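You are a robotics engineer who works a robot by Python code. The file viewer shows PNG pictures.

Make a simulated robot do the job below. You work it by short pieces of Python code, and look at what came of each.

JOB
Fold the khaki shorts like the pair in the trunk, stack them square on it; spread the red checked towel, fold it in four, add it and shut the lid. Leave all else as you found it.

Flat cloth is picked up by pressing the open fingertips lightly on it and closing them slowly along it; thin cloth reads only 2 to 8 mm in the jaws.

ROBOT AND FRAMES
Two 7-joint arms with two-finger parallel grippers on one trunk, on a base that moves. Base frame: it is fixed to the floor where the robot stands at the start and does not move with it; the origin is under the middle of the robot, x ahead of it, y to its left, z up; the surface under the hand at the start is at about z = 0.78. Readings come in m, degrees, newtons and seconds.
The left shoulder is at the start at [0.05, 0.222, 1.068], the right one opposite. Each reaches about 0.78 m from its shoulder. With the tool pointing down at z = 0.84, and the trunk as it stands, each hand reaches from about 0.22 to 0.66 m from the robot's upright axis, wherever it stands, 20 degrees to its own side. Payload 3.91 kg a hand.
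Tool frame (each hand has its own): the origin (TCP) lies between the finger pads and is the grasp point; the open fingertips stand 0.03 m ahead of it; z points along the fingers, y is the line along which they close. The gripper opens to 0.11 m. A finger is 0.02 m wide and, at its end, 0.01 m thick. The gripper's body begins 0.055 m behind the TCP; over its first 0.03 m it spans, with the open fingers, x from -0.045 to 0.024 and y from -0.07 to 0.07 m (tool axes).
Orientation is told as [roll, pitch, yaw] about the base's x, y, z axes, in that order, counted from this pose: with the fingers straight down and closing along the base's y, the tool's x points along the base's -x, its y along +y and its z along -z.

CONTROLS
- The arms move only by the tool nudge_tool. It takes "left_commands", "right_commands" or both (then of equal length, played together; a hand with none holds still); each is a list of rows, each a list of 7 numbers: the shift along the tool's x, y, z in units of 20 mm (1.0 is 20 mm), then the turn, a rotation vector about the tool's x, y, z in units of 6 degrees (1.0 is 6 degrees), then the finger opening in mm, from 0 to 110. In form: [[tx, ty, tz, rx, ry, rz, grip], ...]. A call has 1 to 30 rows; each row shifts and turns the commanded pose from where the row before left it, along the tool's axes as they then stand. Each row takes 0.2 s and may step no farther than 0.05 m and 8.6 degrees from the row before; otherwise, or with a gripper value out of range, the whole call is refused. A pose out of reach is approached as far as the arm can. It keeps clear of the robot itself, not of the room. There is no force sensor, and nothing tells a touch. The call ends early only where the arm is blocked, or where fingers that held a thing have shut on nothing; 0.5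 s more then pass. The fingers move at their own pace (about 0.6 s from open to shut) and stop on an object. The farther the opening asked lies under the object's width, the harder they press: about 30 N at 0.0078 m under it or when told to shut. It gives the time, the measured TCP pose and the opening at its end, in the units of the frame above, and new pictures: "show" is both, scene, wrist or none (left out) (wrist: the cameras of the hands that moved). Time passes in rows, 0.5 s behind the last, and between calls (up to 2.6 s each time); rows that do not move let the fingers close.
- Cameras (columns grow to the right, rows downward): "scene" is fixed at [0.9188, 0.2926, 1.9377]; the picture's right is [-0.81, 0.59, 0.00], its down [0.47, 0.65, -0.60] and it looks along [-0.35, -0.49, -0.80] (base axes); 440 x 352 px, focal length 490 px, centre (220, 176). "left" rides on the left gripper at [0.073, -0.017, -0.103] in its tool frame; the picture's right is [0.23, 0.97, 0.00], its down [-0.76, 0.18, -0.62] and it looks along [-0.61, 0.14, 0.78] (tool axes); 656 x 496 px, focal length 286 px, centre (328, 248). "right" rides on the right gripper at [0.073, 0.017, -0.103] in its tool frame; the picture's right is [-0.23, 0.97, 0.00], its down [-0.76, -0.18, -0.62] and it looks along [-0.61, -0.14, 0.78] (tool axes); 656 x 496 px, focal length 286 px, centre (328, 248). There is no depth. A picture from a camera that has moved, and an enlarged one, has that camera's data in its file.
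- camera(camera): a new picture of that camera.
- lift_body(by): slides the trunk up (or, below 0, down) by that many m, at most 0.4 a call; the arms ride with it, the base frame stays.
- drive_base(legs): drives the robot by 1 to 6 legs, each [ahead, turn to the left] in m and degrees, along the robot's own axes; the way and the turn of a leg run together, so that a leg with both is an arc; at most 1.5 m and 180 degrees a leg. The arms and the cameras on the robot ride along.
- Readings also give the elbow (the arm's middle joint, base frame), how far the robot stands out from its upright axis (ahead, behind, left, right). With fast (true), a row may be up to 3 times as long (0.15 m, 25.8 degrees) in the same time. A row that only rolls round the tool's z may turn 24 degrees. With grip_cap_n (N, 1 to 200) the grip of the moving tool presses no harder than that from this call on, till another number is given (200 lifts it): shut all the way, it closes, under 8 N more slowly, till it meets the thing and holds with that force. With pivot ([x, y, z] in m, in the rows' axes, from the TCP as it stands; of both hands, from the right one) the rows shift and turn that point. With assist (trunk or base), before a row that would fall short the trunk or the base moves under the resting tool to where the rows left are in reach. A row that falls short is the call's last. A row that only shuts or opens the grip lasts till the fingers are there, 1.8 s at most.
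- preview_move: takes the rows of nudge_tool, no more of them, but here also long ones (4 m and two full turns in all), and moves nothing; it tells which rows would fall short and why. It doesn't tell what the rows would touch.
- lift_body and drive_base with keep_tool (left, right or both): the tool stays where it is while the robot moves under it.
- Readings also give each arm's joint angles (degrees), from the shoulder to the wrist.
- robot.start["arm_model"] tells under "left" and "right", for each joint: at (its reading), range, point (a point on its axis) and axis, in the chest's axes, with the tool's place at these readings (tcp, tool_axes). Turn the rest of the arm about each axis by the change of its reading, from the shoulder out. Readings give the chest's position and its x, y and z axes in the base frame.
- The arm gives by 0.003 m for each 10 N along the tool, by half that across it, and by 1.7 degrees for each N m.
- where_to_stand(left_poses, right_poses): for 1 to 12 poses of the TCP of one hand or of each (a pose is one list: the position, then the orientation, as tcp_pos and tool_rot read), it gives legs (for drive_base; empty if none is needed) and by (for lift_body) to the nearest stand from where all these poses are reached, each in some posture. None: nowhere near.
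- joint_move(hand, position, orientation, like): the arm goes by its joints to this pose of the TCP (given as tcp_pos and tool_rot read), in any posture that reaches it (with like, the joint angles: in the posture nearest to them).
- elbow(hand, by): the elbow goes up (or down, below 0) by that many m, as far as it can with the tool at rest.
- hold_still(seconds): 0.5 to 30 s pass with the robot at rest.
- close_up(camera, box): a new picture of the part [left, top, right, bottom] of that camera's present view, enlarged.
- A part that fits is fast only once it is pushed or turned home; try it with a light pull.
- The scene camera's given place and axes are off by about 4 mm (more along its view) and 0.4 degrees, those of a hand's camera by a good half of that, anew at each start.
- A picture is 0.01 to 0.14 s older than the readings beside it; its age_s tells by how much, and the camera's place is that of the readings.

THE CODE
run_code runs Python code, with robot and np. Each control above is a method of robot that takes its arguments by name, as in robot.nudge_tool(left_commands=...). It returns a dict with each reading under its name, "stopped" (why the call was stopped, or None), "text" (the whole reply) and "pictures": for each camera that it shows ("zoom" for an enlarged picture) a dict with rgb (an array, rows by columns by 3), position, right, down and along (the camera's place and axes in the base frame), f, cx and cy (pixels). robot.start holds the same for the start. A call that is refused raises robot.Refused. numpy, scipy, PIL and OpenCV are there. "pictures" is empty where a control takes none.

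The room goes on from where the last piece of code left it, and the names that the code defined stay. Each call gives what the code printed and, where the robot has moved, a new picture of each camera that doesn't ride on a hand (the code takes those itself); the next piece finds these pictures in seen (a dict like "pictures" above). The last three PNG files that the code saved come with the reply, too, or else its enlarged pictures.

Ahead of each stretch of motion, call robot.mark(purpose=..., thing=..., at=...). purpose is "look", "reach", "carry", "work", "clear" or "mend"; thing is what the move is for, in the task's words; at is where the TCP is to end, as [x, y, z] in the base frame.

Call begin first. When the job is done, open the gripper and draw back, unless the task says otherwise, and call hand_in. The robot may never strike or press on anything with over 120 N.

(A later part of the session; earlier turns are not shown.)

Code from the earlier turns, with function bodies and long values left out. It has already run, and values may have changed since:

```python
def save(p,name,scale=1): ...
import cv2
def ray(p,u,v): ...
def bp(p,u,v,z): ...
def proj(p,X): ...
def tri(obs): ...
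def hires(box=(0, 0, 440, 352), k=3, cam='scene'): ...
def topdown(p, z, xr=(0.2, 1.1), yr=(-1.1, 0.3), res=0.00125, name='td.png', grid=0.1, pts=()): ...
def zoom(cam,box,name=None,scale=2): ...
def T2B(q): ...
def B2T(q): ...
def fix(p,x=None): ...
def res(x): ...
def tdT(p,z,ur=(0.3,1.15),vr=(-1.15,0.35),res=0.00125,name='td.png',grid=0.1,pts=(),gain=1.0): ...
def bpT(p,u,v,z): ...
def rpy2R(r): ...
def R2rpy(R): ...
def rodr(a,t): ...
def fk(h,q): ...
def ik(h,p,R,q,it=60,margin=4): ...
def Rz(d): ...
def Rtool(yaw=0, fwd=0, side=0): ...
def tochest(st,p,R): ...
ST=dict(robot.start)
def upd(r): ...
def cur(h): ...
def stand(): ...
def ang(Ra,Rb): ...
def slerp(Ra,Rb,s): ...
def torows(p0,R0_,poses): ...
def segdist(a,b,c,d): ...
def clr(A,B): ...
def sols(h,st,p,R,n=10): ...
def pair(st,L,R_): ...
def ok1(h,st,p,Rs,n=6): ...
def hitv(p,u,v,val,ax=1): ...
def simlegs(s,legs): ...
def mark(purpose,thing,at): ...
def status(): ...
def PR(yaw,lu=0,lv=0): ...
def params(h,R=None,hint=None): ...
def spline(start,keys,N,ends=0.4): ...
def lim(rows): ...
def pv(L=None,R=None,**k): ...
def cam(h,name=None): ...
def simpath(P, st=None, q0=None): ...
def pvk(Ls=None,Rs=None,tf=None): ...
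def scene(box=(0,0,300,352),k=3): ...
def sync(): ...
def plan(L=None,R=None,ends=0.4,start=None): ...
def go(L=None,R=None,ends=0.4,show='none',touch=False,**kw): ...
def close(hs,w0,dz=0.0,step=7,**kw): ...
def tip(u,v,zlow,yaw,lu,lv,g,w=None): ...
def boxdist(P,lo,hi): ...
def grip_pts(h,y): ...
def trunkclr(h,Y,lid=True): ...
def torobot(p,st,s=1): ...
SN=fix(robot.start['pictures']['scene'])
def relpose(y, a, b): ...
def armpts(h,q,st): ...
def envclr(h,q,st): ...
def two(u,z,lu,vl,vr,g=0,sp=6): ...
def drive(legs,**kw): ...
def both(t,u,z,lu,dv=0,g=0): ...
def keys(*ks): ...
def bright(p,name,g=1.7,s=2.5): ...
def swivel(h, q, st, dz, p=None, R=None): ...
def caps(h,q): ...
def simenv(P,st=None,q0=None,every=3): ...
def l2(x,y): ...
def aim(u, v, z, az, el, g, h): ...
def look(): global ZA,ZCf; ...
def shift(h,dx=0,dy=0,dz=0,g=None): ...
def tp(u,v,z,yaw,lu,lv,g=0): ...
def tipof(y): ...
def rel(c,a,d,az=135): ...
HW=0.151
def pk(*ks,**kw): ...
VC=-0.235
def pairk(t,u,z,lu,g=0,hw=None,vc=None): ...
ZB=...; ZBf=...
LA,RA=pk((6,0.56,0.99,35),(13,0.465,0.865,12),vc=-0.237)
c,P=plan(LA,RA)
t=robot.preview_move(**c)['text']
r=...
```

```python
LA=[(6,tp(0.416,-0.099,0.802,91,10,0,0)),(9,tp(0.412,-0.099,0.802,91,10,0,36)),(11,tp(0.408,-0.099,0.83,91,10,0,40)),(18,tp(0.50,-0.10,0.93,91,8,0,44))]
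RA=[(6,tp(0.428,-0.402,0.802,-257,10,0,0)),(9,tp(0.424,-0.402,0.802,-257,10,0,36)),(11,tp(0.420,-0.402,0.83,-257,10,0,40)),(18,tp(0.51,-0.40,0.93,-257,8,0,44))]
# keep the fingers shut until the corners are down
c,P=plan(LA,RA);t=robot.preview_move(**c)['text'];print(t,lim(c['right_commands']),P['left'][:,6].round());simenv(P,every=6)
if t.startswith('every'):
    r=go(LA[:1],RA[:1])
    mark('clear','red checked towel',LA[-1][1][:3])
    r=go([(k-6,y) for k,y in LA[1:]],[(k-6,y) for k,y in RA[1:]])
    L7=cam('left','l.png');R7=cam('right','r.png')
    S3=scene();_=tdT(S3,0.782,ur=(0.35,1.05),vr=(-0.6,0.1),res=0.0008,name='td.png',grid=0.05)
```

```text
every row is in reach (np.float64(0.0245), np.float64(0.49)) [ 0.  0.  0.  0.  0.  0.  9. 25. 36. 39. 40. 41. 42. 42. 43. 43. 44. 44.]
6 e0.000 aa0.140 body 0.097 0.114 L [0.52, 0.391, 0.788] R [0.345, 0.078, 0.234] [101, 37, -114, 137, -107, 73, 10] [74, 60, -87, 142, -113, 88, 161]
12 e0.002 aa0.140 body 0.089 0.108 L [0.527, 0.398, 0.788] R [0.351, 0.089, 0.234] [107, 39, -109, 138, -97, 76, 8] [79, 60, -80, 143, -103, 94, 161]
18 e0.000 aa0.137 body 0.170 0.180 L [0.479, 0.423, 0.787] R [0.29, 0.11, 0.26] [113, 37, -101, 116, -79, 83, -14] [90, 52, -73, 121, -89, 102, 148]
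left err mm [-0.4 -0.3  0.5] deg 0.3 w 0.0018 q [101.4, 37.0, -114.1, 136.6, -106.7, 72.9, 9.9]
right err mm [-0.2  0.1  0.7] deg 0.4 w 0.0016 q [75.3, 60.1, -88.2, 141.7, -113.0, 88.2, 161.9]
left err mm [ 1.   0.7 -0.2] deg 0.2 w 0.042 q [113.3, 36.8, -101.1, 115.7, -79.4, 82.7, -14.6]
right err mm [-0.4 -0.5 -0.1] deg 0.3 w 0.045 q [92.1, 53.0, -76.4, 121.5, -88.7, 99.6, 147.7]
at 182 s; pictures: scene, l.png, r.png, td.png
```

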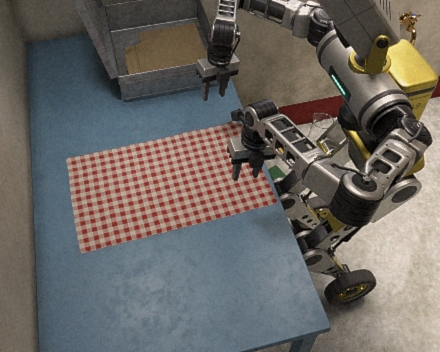

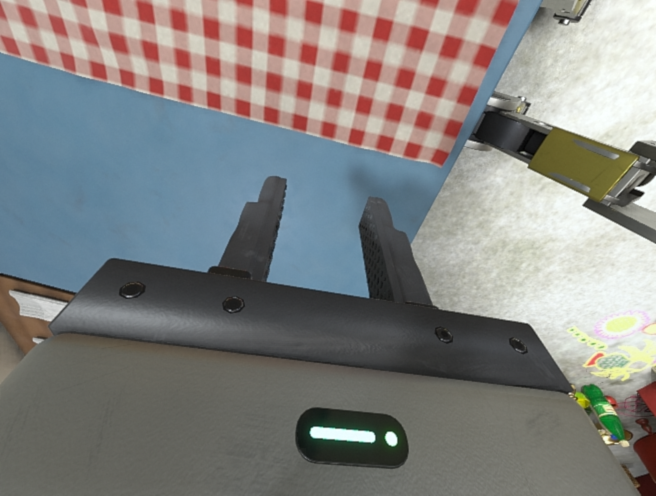

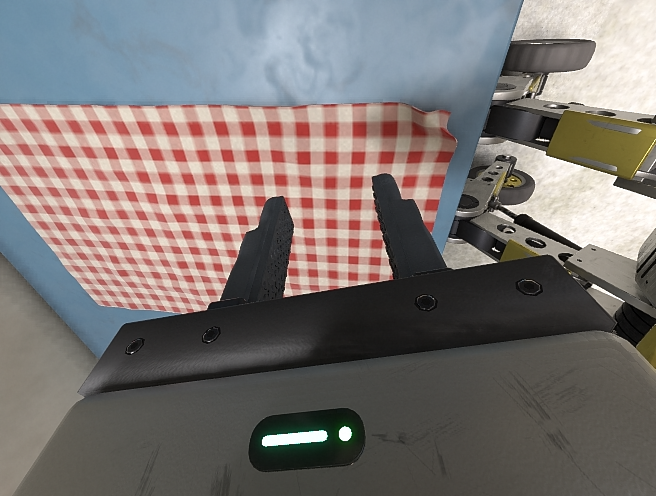

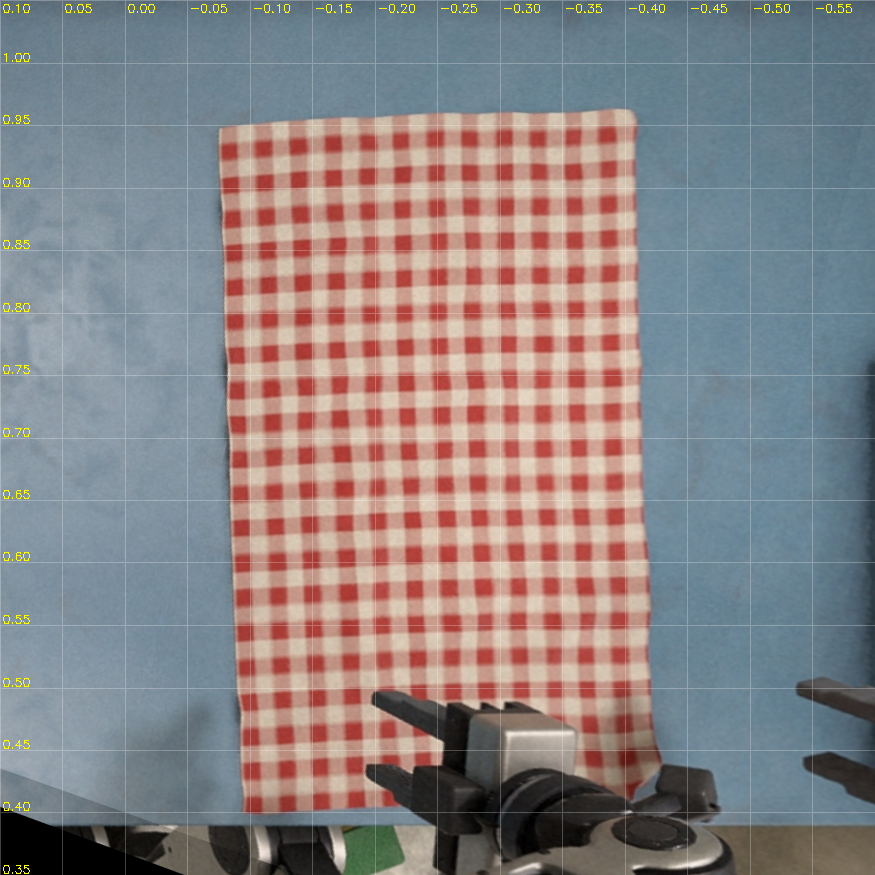

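```python
ZA=zoom('right',[370,80,490,171],'z1.png',1.4)
ZB=zoom('scene',[55,140,105,180],'z2.png',2)
def outline(p,z,ur=(0.36,1.05),vr=(-0.59,0.2),res=0.001):
    im=tdT(p,z,ur,vr,res,name=None,grid=0).astype(int)
    m=((im[...,0]-im[...,2])>12)&(im[...,0]>120)
    m=cv2.morphologyEx(m.astype(np.uint8),cv2.MORPH_CLOSE,np.ones((7,7)));m=cv2.morphologyEx(m,cv2.MORPH_OPEN,np.ones((5,5)))
    cs,_=cv2.findContours(m,cv2.RETR_EXTERNAL,cv2.CHAIN_APPROX_NONE);c=max(cs,key=cv2.contourArea)
    b=cv2.boxPoints(cv2.minAreaRect(c));B=np.stack([ur[1]-b[:,1]*res,vr[1]-b[:,0]*res],1)
    return B.round(4),cv2.contourArea(c)*res*res
print(outline(S3,0.782))
print('near-left',bpT(L7,441,166,0.782),bpT(L7,0,53,0.782),'right edge',bpT(R7,0,104,0.782),bpT(R7,200,105,0.782),bpT(R7,400,102,0.782),bpT(R7,445,200,0.782),'far-left',bpT(R7,101,307,0.782))
```

```text
(array([[ 0.9541, -0.0739],
       [ 0.964 , -0.4086],
       [ 0.409 , -0.4251],
       [ 0.399 , -0.0904]], dtype=float32), 0.172226)
near-left [ 0.40566592 -0.09155949  0.782     ] [ 0.83461355 -0.0733351   0.782     ] right edge [ 0.88187032 -0.40372168  0.782     ] [ 0.65462812 -0.41002783  0.782     ] [ 0.4673473  -0.41841104  0.782     ] [ 0.40684787 -0.32706585  0.782     ] far-left [ 0.95046377 -0.06167503  0.782     ]
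at 182 s; pictures: z1.png, z2.png
```

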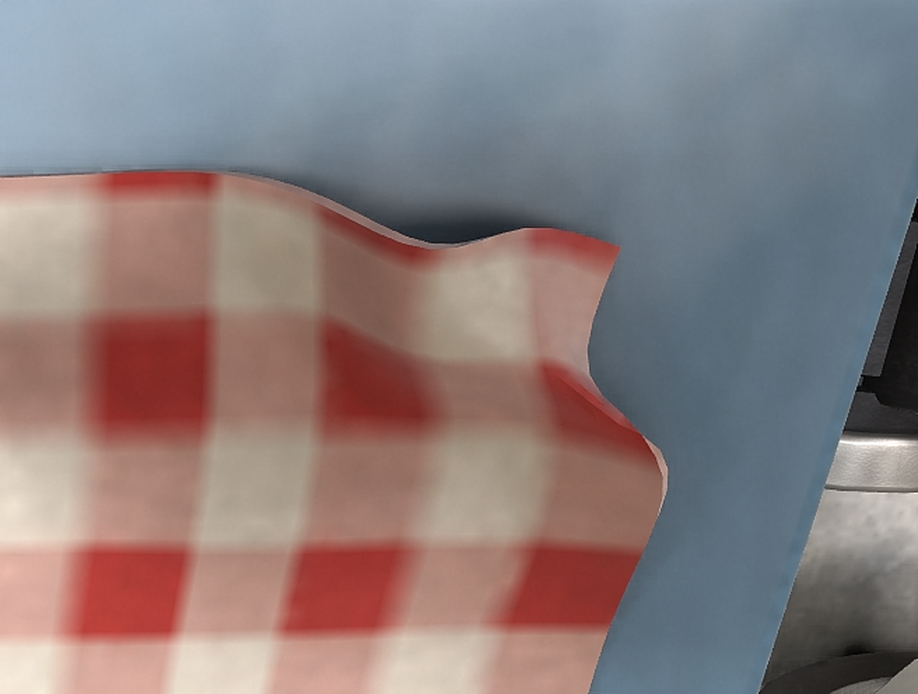

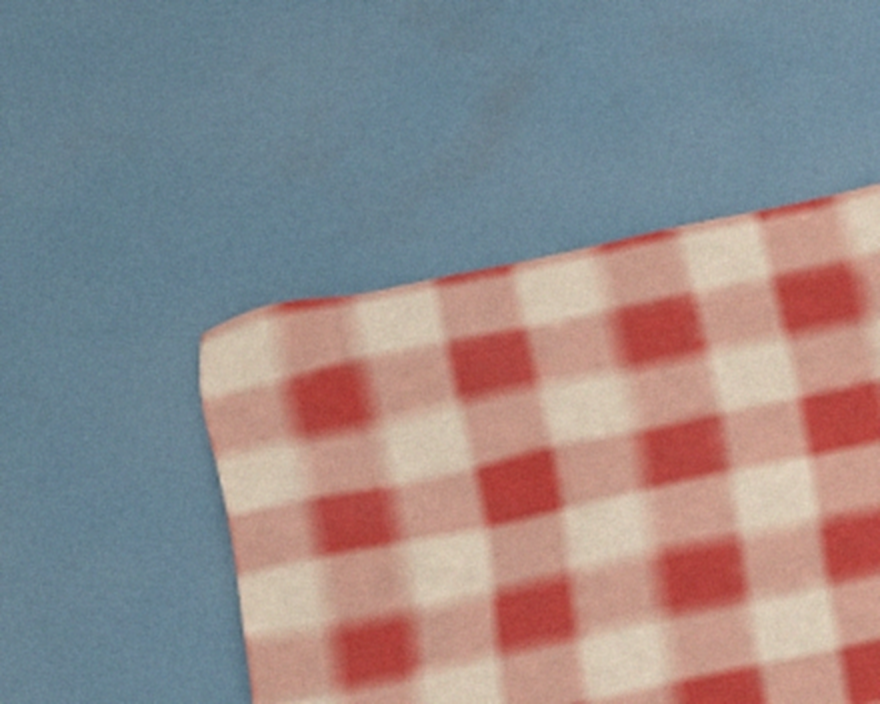

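```python
LA=[(8,tip(0.675,-0.104,0.825,92,0,0,50)),(12,tip(0.6775,-0.104,0.7785,92,0,0,50))]
RA=[(8,tip(0.684,-0.390,0.825,-265,0,0,50)),(12,tip(0.6865,-0.390,0.7785,-265,0,0,50))]
c,P=plan(LA,RA);t=robot.preview_move(**c)['text'];print(t,lim(c['right_commands']));simenv(P,every=6)
if t.startswith('every'):
    mark('reach','red checked towel',LA[-1][1][:3])
    r=go(LA,RA,touch=True)
    L7=cam('left','l.png');R7=cam('right','r.png')
```

```text
every row is in reach (np.float64(0.0343), np.float64(2.03))
6 e0.000 aa0.130 body 0.196 0.219 L [0.399, 0.396, 0.784] R [0.151, 0.087, 0.341] [98, 18, -105, 68, -79, 81, -43] [86, 33, -83, 75, -95, 93, 128]
12 e0.000 aa0.128 body 0.183 0.208 L [0.39, 0.384, 0.784] R [0.125, 0.063, 0.373] [89, 11, -106, 52, -80, 77, -51] [80, 26, -85, 61, -98, 86, 122]
left err mm [-0.1  0.2  3.1] deg 0.3 w 0.048 q [88.8, 11.4, -104.6, 52.3, -81.8, 77.3, -50.5]
right err mm [0.3 0.5 3.3] deg 0.2 w 0.048 q [79.3, 26.4, -84.0, 61.0, -99.0, 86.3, 122.3]
at 185 s; pictures: scene, l.png, r.png
```

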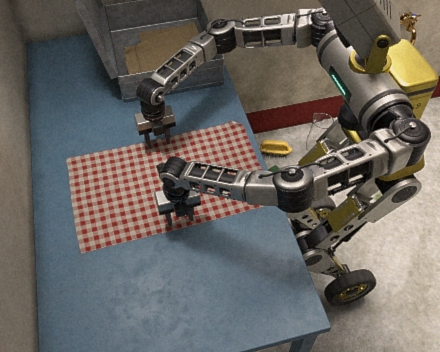

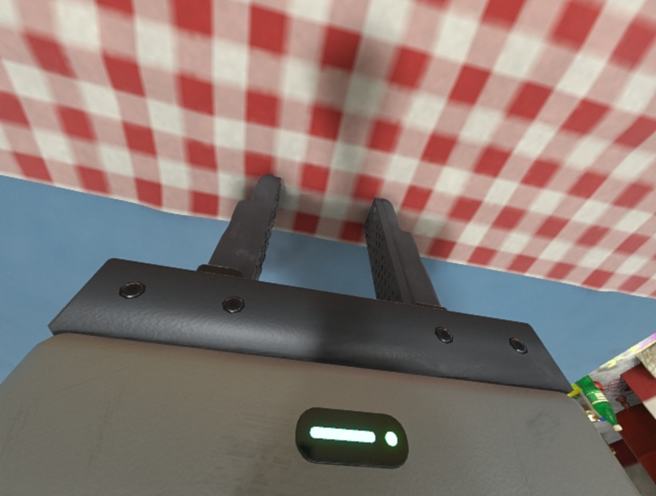

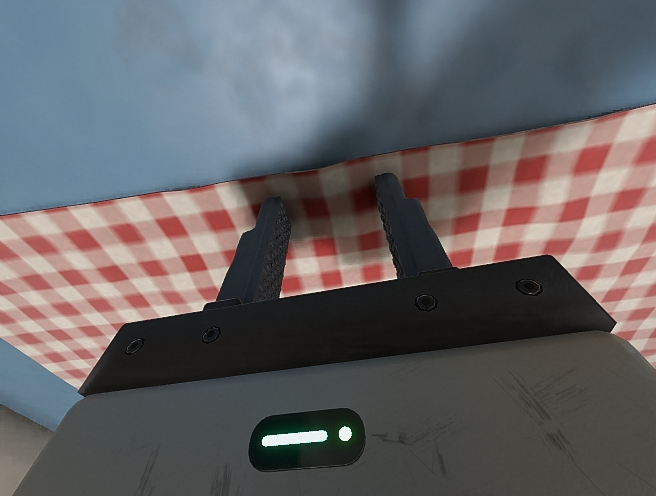

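```python
r=close(['left','right'],48,step=7)
if min(ST['left_gripper_width'],ST['right_gripper_width'])>0.0015:
    mark('work','red checked towel',[0.455,-0.132,0.83])
    VC=-0.275;HW=0.1435;YR=-262
    LA=[(7,tp(0.682,-0.106,0.92,92,10,0)),(15,tp(0.715,VC+HW,1.06,90,25,0))]
    RA=[(7,tp(0.690,-0.3925,0.92,-264,10,0)),(15,tp(0.715,VC-HW,1.06,YR,25,0))]
    c,P=plan(LA,RA);t=robot.preview_move(**c)['text'];print(t);simenv(P,every=8)
    if t.startswith('every'):
        r=go(LA,RA,ends=0.2)
        L7=cam('left','l.png');R7=cam('right','r.png')
        ZB=zoom('scene',[70,60,270,240],None);ZBf=fix(ZB);bright(ZB,'z2.png',1.4,2.5)
```

```text
left [ 0.6777 -0.1039  0.8115] 0.0022
right [ 0.6871 -0.389   0.8123] 0.0064
every row is in reach
8 e0.000 aa0.128 body 0.195 0.219 L [0.397, 0.42, 0.78] R [0.154, 0.122, 0.341] [106, 18, -101, 68, -83, 82, -42] [93, 33, -79, 75, -99, 94, 128]
15 e0.000 aa0.126 body 0.183 0.221 L [0.381, 0.457, 0.756] R [0.157, 0.17, 0.332] [116, 13, -97, 61, -85, 83, -45] [104, 35, -76, 74, -102, 96, 122]
left err mm [ 0.3  0.9 -0.1] deg 0.4 w 0.0022 q [115.8, 12.8, -97.7, 60.6, -84.7, 83.1, -44.8]
right err mm [ 0.8 -0.5 -0.6] deg 0.3 w 0.0024 q [103.4, 34.9, -74.9, 74.2, -102.2, 96.3, 122.1]
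at 197 s; pictures: scene, l.png, r.png, z2.png
```

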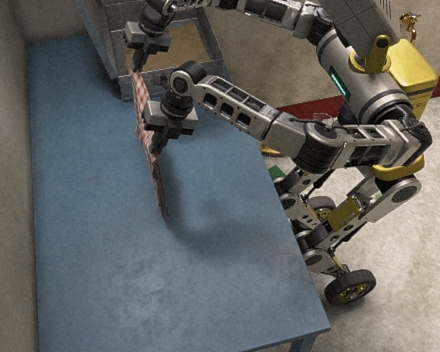

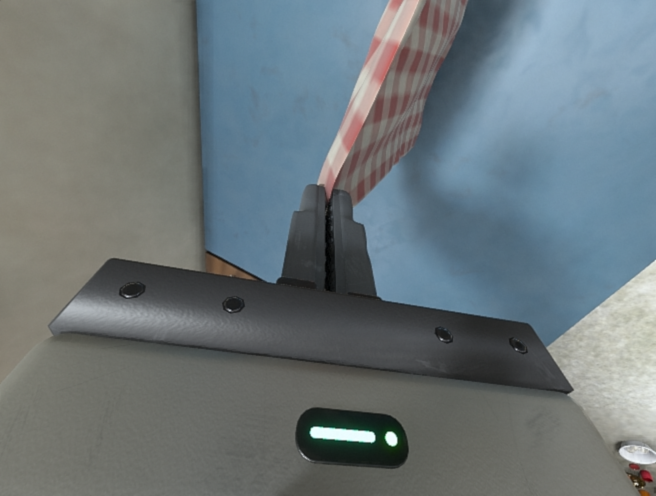

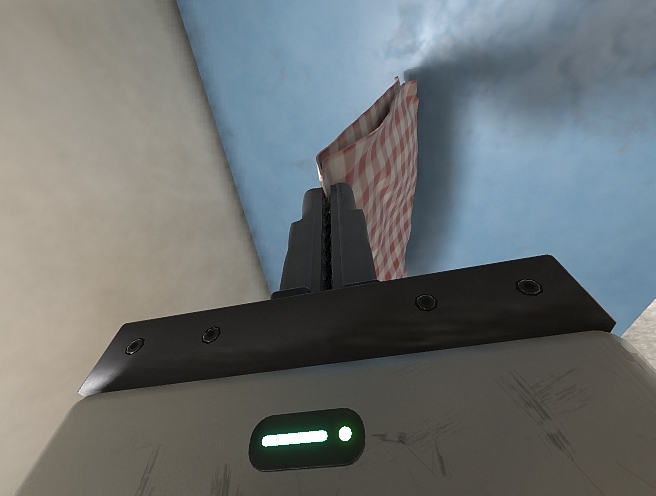

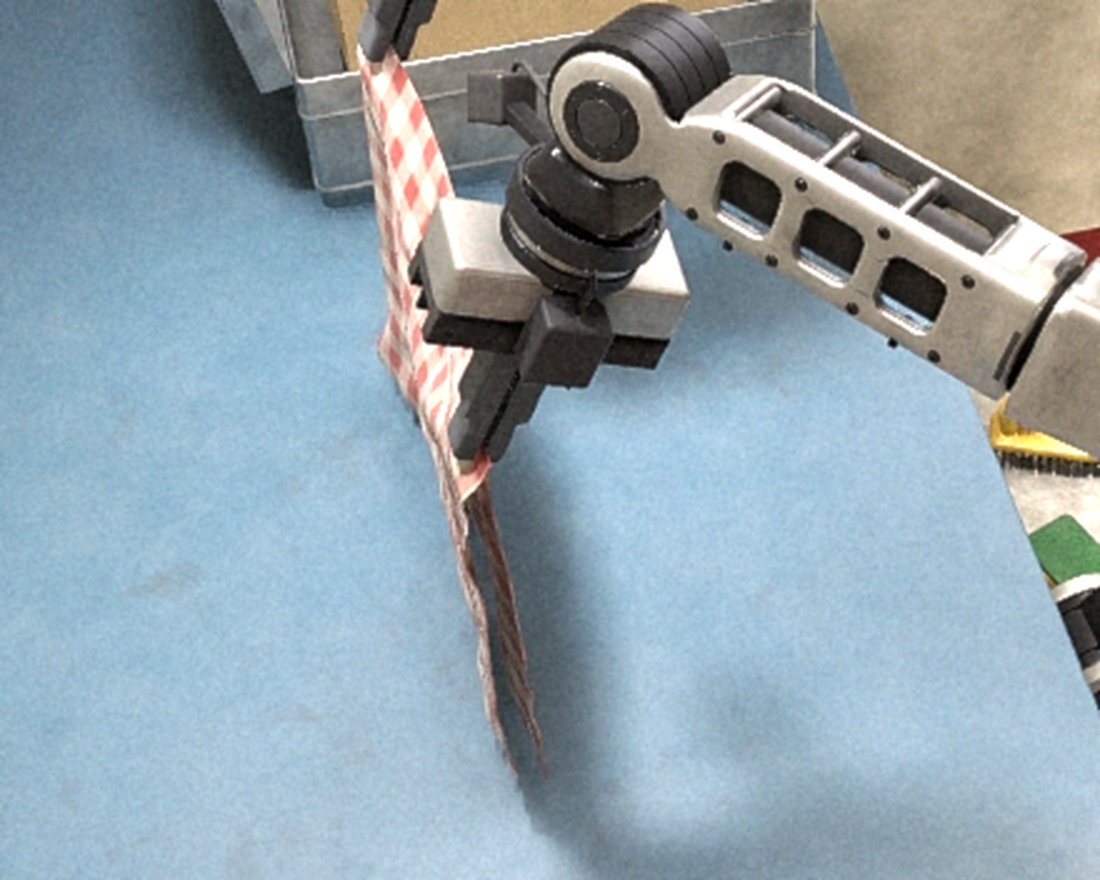

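```python
YR=-258
LA,RA=pk((3,0.705,1.042,26),(6,0.668,1.026,27),(12,0.56,0.935,24),(20,0.446,0.800,12))
c,P=plan(LA,RA);t=robot.preview_move(**c)['text'];print(t,lim(c['right_commands']));simenv(P,every=10)
if t.startswith('every'):
    r=go(LA,RA)
    L7=cam('left','l.png');R7=cam('right','r.png')
    S3=scene();_=tdT(S3,0.783,ur=(0.35,0.85),vr=(-0.55,0.0),res=0.0006,name='td.png',grid=0.05)
```

```text
every row is in reach (np.float64(0.0257), np.float64(1.96))
10 e0.000 aa0.123 body 0.201 0.221 L [0.427, 0.408, 0.756] R [0.235, 0.127, 0.255] [116, 29, -102, 105, -93, 77, -15] [94, 53, -76, 116, -103, 94, 141]
20 e0.000 aa0.123 body 0.116 0.131 L [0.48, 0.358, 0.756] R [0.324, 0.075, 0.223] [101, 29, -114, 129, -106, 71, 10] [75, 64, -88, 140, -115, 85, 158]
left err mm [ 0.8  1.2 -0.8] deg 0.2 w 0.0022 q [102.7, 28.5, -115.1, 128.9, -105.9, 70.2, 10.2]
right err mm [ 0.1  0.  -0.8] deg 0.2 w 0.0024 q [76.2, 63.8, -89.8, 139.8, -115.1, 84.7, 157.9]
at 203 s; pictures: scene, l.png, r.png, td.png
```

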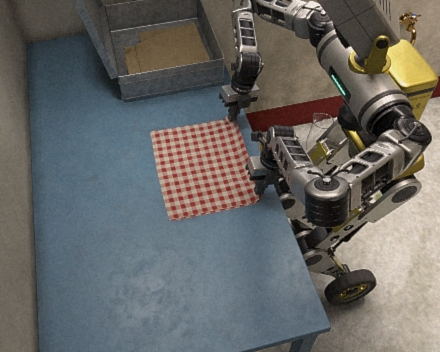

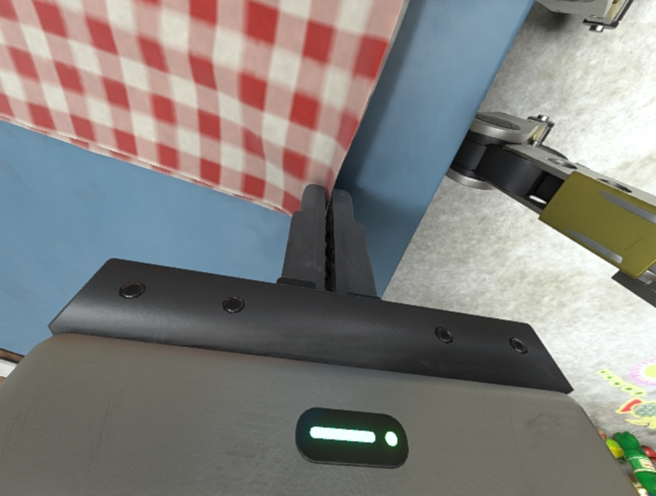

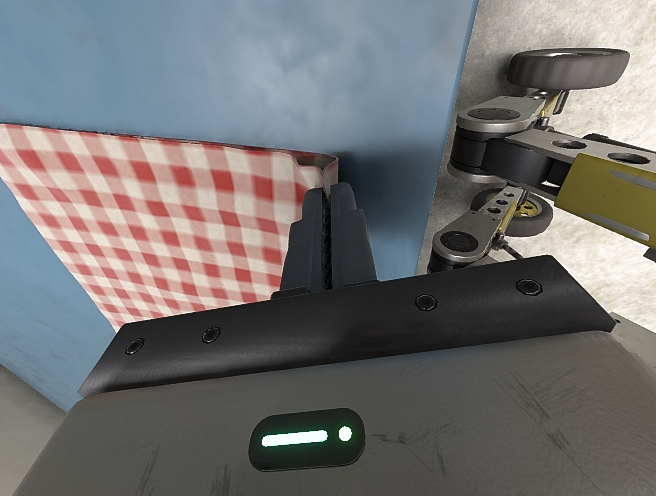

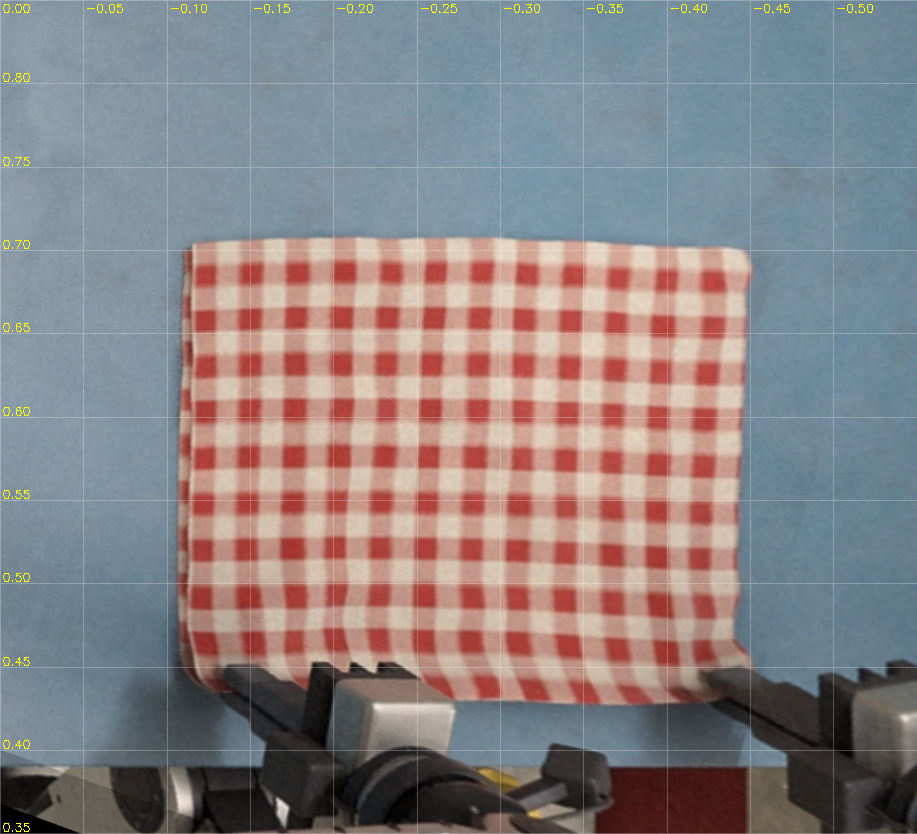

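```python
s=stand();G5=np.array([s[0],s[1],s[2]-21,s[3]])
Lh=tip(0.682,-0.279,0.87,0,0,0,50);Rh=tip(0.452,-0.274,0.87,-180,0,0,50)
LA=[(3,tp(0.442,VC+HW,0.800,90,12,0,36)),(6,tp(0.437,VC+HW,0.84,88,12,0,42)),(20,relpose(Lh,G5,s))]
RA=[(3,tp(0.442,VC-HW,0.800,-258,12,0,36)),(6,tp(0.437,VC-HW,0.84,-256,12,0,42)),(20,Rh)]
c,P=plan(LA,RA);t=robot.preview_move(**c)['text'];print(t,lim(c['right_commands']),lim(c['left_commands']));q=simenv(P,every=4)
q=simenv({'left':np.array([Lh]),'right':np.array([Rh])},G5,q)
q=simenv({'left':np.array([tip(0.682,-0.279,0.78,0,0,0,50)]),'right':np.array([tip(0.452,-0.274,0.78,-180,0,0,50)])},G5,q)
# lift, carry and lay in the trunk
Lu=tp(0.682,-0.30,1.085,0,0,-25);Ru=tp(0.452,-0.295,1.085,-180,0,-25)
q=simenv({'left':np.array([Lu]),'right':np.array([Ru])},G5,q)
G6=np.array([*simlegs(G5,[[0,-34],[0.15,0]]),s[3]]);print(G6)
c1={'left':np.array(relpose(Lu,G5,G6)),'right':np.array(relpose(Ru,G5,G6))};print({h:tipof(c1[h]).round(3) for h in c1})
LB=[(8,tp(0.70,-0.845,1.0,0,5,-42)),(16,tp(0.70,-0.71,0.845,0,0,-30))];RB=[(8,tp(0.47,-0.845,1.0,-180,0,-42)),(16,tp(0.47,-0.71,0.845,-180,0,-30))]
P2={'left':spline(c1['left'],LB,16),'right':spline(c1['right'],RB,16)};q=simenv(P2,G6,q,every=2)
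print(trunkclr('left',P2['left']),trunkclr('right',P2['right']))
```

```text
every row is in reach (np.float64(0.0183), np.float64(7.45)) (np.float64(0.0242), np.float64(6.56))
4 e0.000 aa0.123 body 0.108 0.123 L [0.485, 0.359, 0.755] R [0.33, 0.079, 0.221] [104, 29, -114, 131, -104, 71, 11] [77, 64, -89, 141, -113, 86, 158]
8 e0.000 aa0.113 body 0.114 0.117 L [0.49, 0.368, 0.757] R [0.34, 0.105, 0.226] [109, 31, -110, 130, -96, 73, -1] [83, 63, -85, 142, -104, 90, 153]
12 e0.000 aa0.080 body 0.188 0.121 L [0.476, 0.39, 0.778] R [0.323, 0.094, 0.266] [108, 33, -110, 114, -87, 73, -41] [86, 51, -85, 136, -98, 93, 135]
16 e0.000 aa0.090 body 0.211 0.139 L [0.465, 0.431, 0.818] R [0.288, 0.095, 0.321] [104, 28, -107, 87, -79, 78, -88] [88, 37, -85, 126, -92, 94, 110]
20 e0.000 aa0.127 body 0.199 0.154 L [0.46, 0.459, 0.851] R [0.271, 0.099, 0.358] [100, 20, -105, 64, -76, 84, -120] [88, 29, -84, 119, -89, 95, 92]
1 e0.000 aa0.014 body 0.199 0.156 L [0.249, 0.251, 0.636] R [0.347, 0.111, 0.37] [100, 20, -105, 64, -76, 84, -120] [89, 4, -86, 100, -90, 94, 77]
1 e0.000 aa0.014 body 0.197 0.163 L [0.245, 0.236, 0.636] R [0.343, 0.07, 0.371] [91, 19, -108, 62, -80, 75, -120] [81, 4, -94, 98, -100, 86, 76]
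1 e0.000 aa0.014 body 0.206 0.113 L [0.292, 0.34, 0.667] R [0.416, 0.315, 0.465] [114, 26, -91, 58, -62, 89, -125] [132, -10, -94, 74, -59, 114, 62]
[  0.20077955  -0.34528999 -52.4          1.0708    ]
{'left': array([ 0.634, -0.727,  1.085]), 'right': array([ 0.447, -0.594,  1.085])}
2 e0.000 aa0.005 body 0.205 0.136 L [0.075, 0.194, 0.216] R [0.244, 0.169, 0.245] [113, 25, -92, 58, -65, 82, -119] [129, -5, -97, 78, -68, 111, 51]
4 e0.000 aa-0.002 body 0.203 0.160 L [0.067, 0.166, 0.188] R [0.234, 0.15, 0.211] [111, 24, -95, 57, -70, 71, -109] [126, 2, -102, 82, -81, 104, 35]
6 e0.000 aa-0.000 body 0.201 0.172 L [0.057, 0.135, 0.152] R [0.226, 0.127, 0.171] [107, 22, -98, 57, -76, 59, -98] [123, 8, -108, 84, -93, 96, 21]
8 e0.000 aa0.003 body 0.201 0.177 L [0.049, 0.107, 0.137] R [0.22, 0.102, 0.137] [105, 22, -100, 57, -79, 52, -92] [120, 10, -112, 84, -99, 90, 18]
10 e0.000 aa0.005 body 0.207 0.176 L [0.042, 0.074, 0.155] R [0.214, 0.069, 0.155] [103, 26, -102, 63, -81, 49, -89] [117, 9, -113, 88, -100, 89, 23]
12 e0.000 aa0.008 body 0.218 0.172 L [0.033, 0.043, 0.197] R [0.207, 0.034, 0.171] [101, 32, -105, 73, -83, 48, -87] [113, 6, -113, 92, -99, 88, 31]
14 e0.000 aa0.012 body 0.227 0.166 L [0.024, 0.027, 0.242] R [0.201, 0.024, 0.175] [99, 39, -107, 81, -84, 48, -86] [109, 3, -113, 95, -99, 87, 38]
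16 e0.000 aa0.014 body 0.231 0.161 L [0.019, -0.006, 0.268] R [0.197, -0.006, 0.179] [98, 43, -109, 85, -85, 47, -86] [106, 1, -113, 95, -99, 86, 42]
[0.071 0.07  0.066 0.061 0.057 0.052 0.048 0.045 0.042 0.038 0.034 0.03
 0.026 0.017 0.01  0.003] [0.181 0.174 0.165 0.154 0.143 0.131 0.118 0.105 0.09  0.071 0.053 0.039
 0.029 0.013 0.    0.   ]
at 203 s; pictures: scene
```

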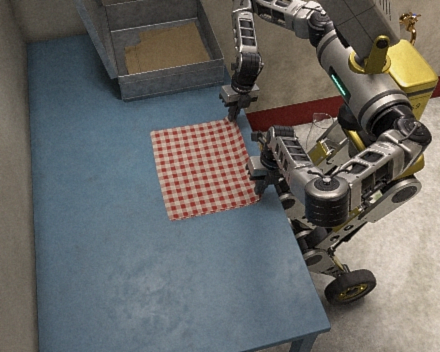

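```python
Lh=tip(0.69,-0.279,0.87,0,0,0,50);Rh=tip(0.446,-0.274,0.87,-180,0,0,50)
LA[-1]=(20,relpose(Lh,G5,s));RA[-1]=(20,Rh)
mark('clear','red checked towel',LA[1][1][:3])
r=go(LA[:2],RA[:2],ends=0.7)
mark('reach','red checked towel',[0.686,-0.279,0.81])
r=go([(15,LA[2][1])],[(15,RA[2][1])],ends=0.7)
S3=scene();_=tdT(S3,0.783,ur=(0.35,0.85),vr=(-0.55,0.0),res=0.0006,name='td.png',grid=0.05)
R7=cam('right','r.png')
```

```text
left err mm [-0.   0.1 -0.3] deg 0.2 w 0.0402 q [107.4, 30.2, -110.3, 132.0, -98.7, 73.1, 7.7]
right err mm [-0.7 -0.4  0.6] deg 0.5 w 0.0404 q [81.0, 65.2, -84.6, 143.6, -106.8, 89.2, 156.8]
left err mm [-0.3 -1.2  0.9] deg 0.3 w 0.0492 q [99.4, 18.7, -104.5, 60.5, -76.8, 84.6, -122.0]
right err mm [ 1.2  0.1 -0.7] deg 0.4 w 0.0494 q [88.6, 29.4, -84.9, 119.9, -88.5, 94.4, 93.3]
at 208 s; pictures: scene, td.png, r.png
```

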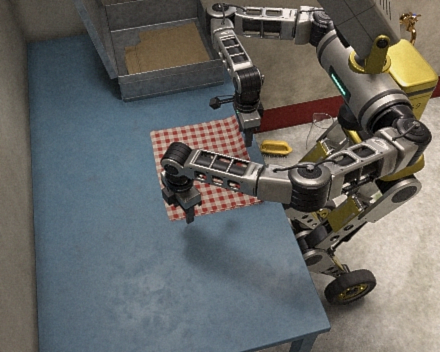

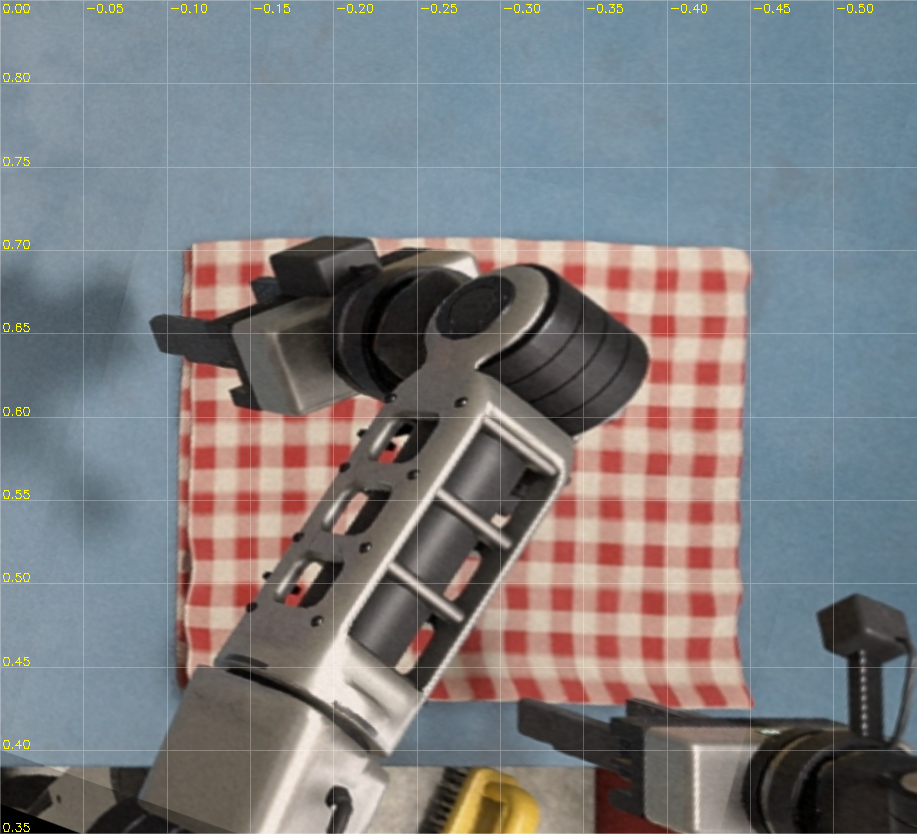

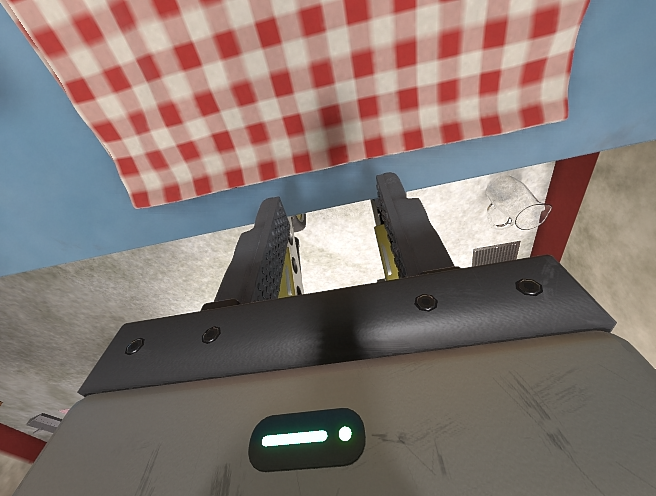

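```python
print(bpT(R7,136,209,0.787),bpT(R7,567,119,0.787),bpT(R7,330,167,0.787))
r=drive([[0.0,-21.0]],keep_tool='right')
L7=cam('left','l.png');R7=cam('right','r.png')
_=tdT(L7,0.783,ur=(0.55,0.8),vr=(-0.55,-0.05),res=0.0006,name='td.png',grid=0.05)
```

```text
[ 0.43178432 -0.09803267  0.787     ] [ 0.42677611 -0.44286518  0.787     ] [ 0.43047676 -0.27103906  0.787     ]
None []
left T [ 0.6901 -0.2772  0.9011] z-axis [ 0.    0.01 -1.  ] y-axis [-0.    1.    0.01] w 0.0492 q [99.2, 18.7, -104.2, 60.4, -77.1, 84.9, -121.9]
right T [ 0.4482 -0.2729  0.8991] z-axis [-0.01 -0.01 -1.  ] y-axis [-0.   -1.    0.01] w 0.0494 q [89.2, 4.6, -86.0, 100.7, -89.7, 94.4, 78.2]
stand [  0.11   -0.226 -18.1     1.072] clock 211.7 trunk [-0.313, 0.169]
at 212 s; pictures: scene, l.png, r.png, td.png
```

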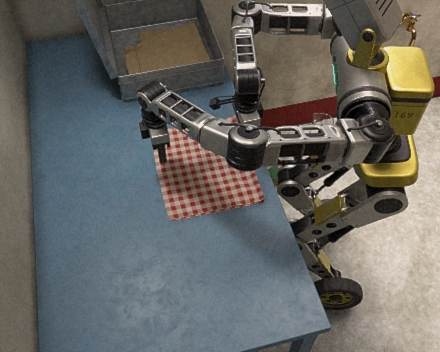

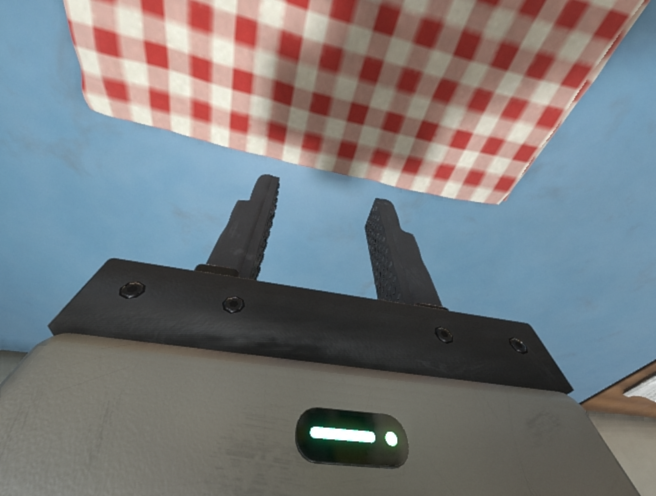

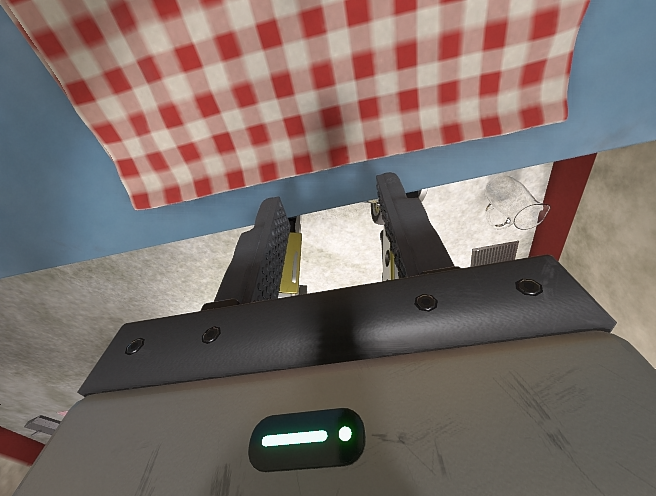

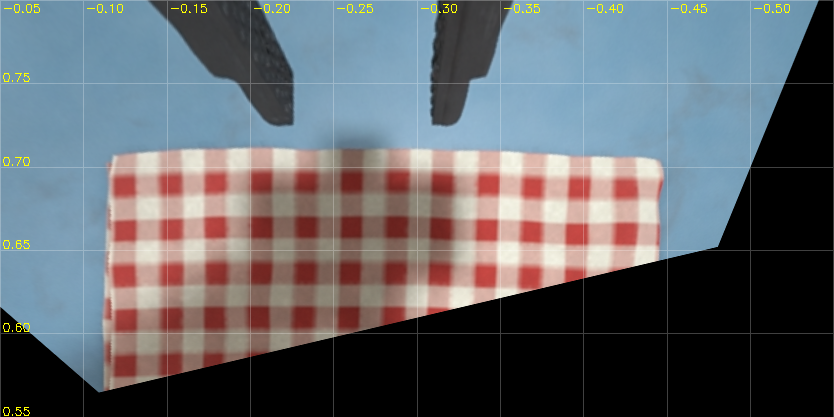

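```python
LA=[(4,tip(0.688,-0.280,0.80,-2,0,0,52)),(7,tip(0.688,-0.280,0.7795,-2,0,0,52))]
RA=[(4,tip(0.448,-0.272,0.80,-182,0,0,52)),(7,tip(0.448,-0.272,0.7795,-182,0,0,52))]
c,P=plan(LA,RA);t=robot.preview_move(**c)['text'];print(t)
if t.startswith('every'):
    r=go(LA,RA,touch=True)
    if not r['stopped']: r=close(['left','right'],51,step=7)
    L7=cam('left','l.png');R7=cam('right','r.png')
```

```text
every row is in reach
left err mm [-0.2 -0.4  3. ] deg 0.2 w 0.0522 q [90.1, 17.5, -106.1, 58.7, -81.3, 76.2, -123.8]
right err mm [-0.6 -0.   2.7] deg 0.4 w 0.0524 q [81.0, 4.7, -94.6, 99.8, -99.9, 86.2, 79.4]
left [ 0.6882 -0.2805  0.8126] 0.0024
right [ 0.4479 -0.2716  0.8122] 0.0036
at 217 s; pictures: scene, l.png, r.png
```

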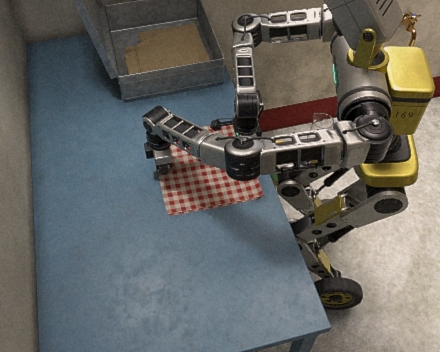

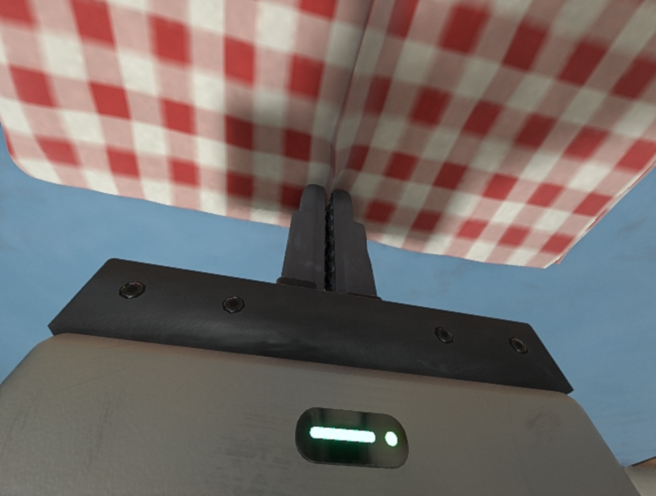

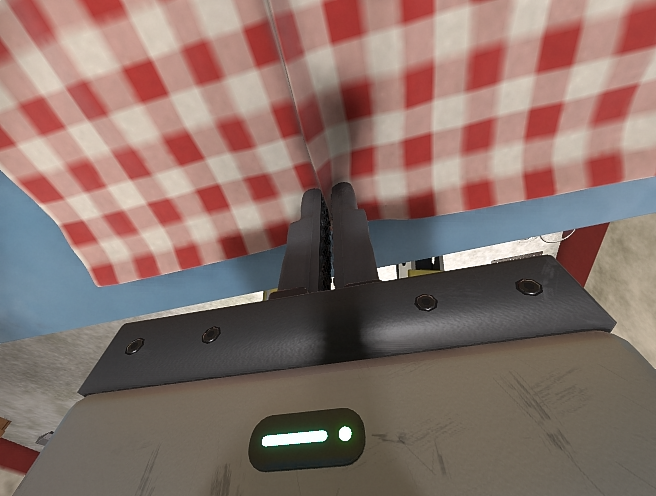

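```python
mark('work','red checked towel',[0.688,-0.30,1.1])
LA=[(5,tp(0.688,-0.281,0.85,-2,0,-4))];RA=[(5,tp(0.448,-0.273,0.85,-182,0,-4))]
r=go(LA,RA)
L7=cam('left','l.png');R7=cam('right','r.png');ZB=zoom('scene',[125,115,275,235],None);bright(ZB,'z2.png',1.4,2.5)
```

```text
left err mm [-1.  -0.  -0.3] deg 0.2 w 0.0024 q [96.1, 21.7, -102.1, 63.9, -78.4, 80.4, -123.4]
right err mm [-0.3  0.1 -0.1] deg 0.3 w 0.0036 q [88.4, 2.3, -88.9, 99.5, -92.0, 95.0, 81.2]
at 219 s; pictures: scene, l.png, r.png, z2.png
```

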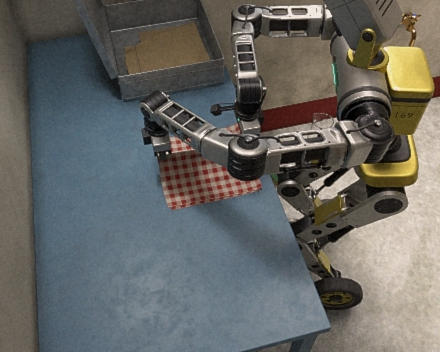

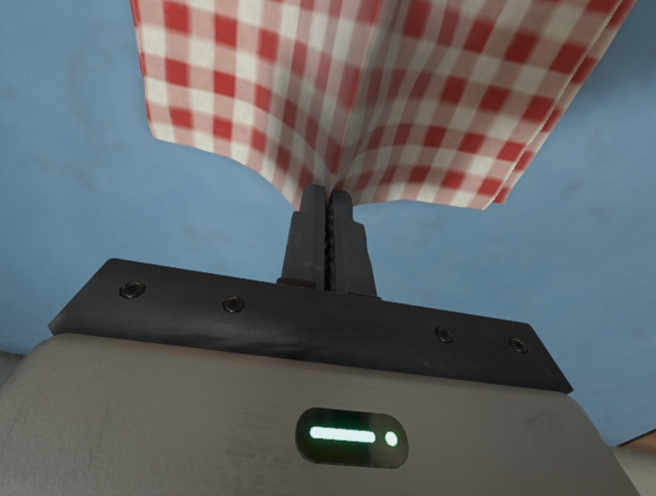

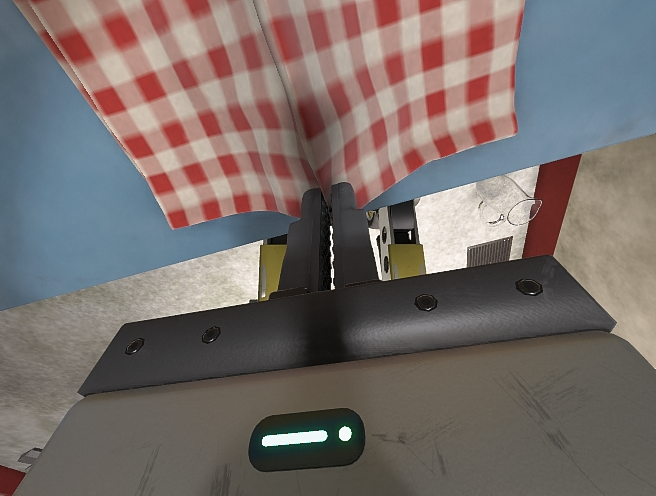

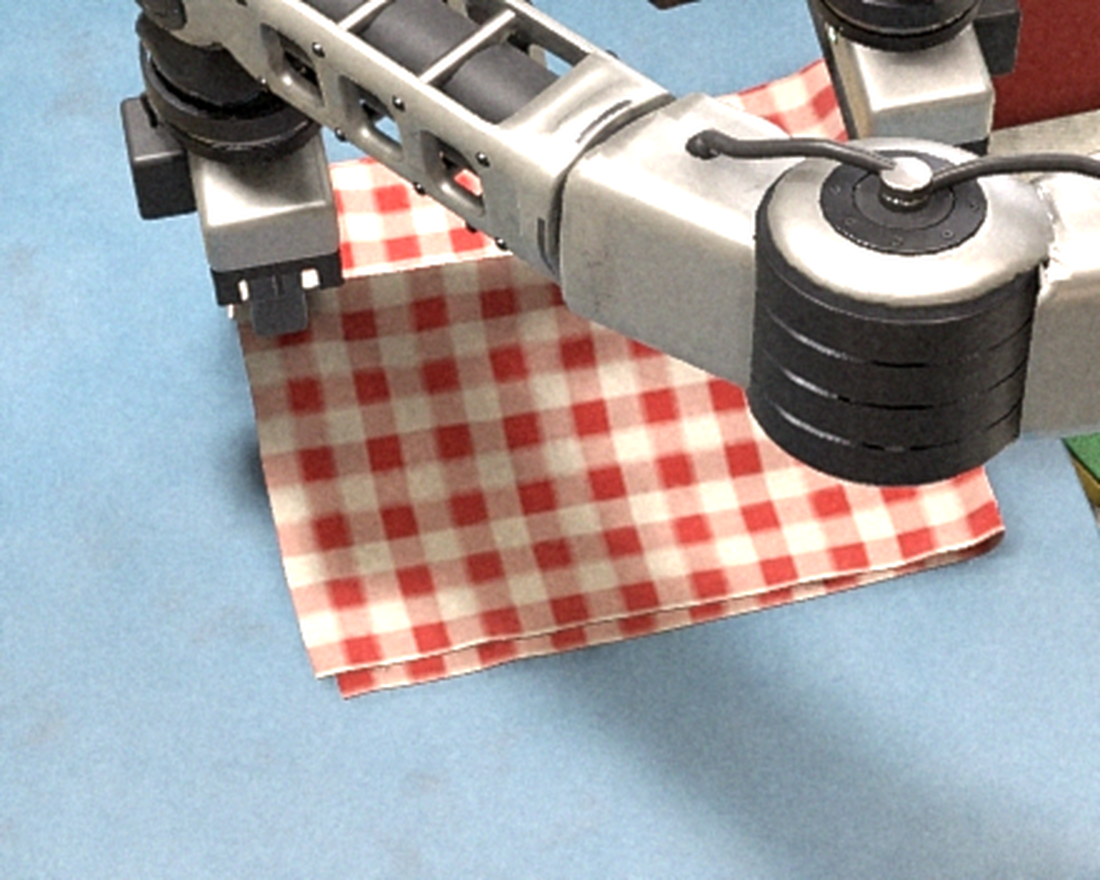

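```python
LA=[(6,tp(0.688,-0.283,0.925,-2,0,-10))];RA=[(6,tp(0.448,-0.275,0.925,-182,0,-10))]
r=go(LA,RA)
L7=cam('left','l.png');R7=cam('right','r.png');ZB=zoom('scene',[125,105,275,225],None);bright(ZB,'z2.png',1.4,2.5)
```

```text
left err mm [-0.6  0.3 -0.2] deg 0.2 w 0.0024 q [102.7, 25.0, -99.1, 65.5, -72.6, 83.2, -124.6]
right err mm [-1.   0.7  0.1] deg 0.4 w 0.0036 q [103.4, -1.8, -89.2, 95.2, -78.8, 99.2, 80.8]
at 221 s; pictures: scene, l.png, r.png, z2.png
```

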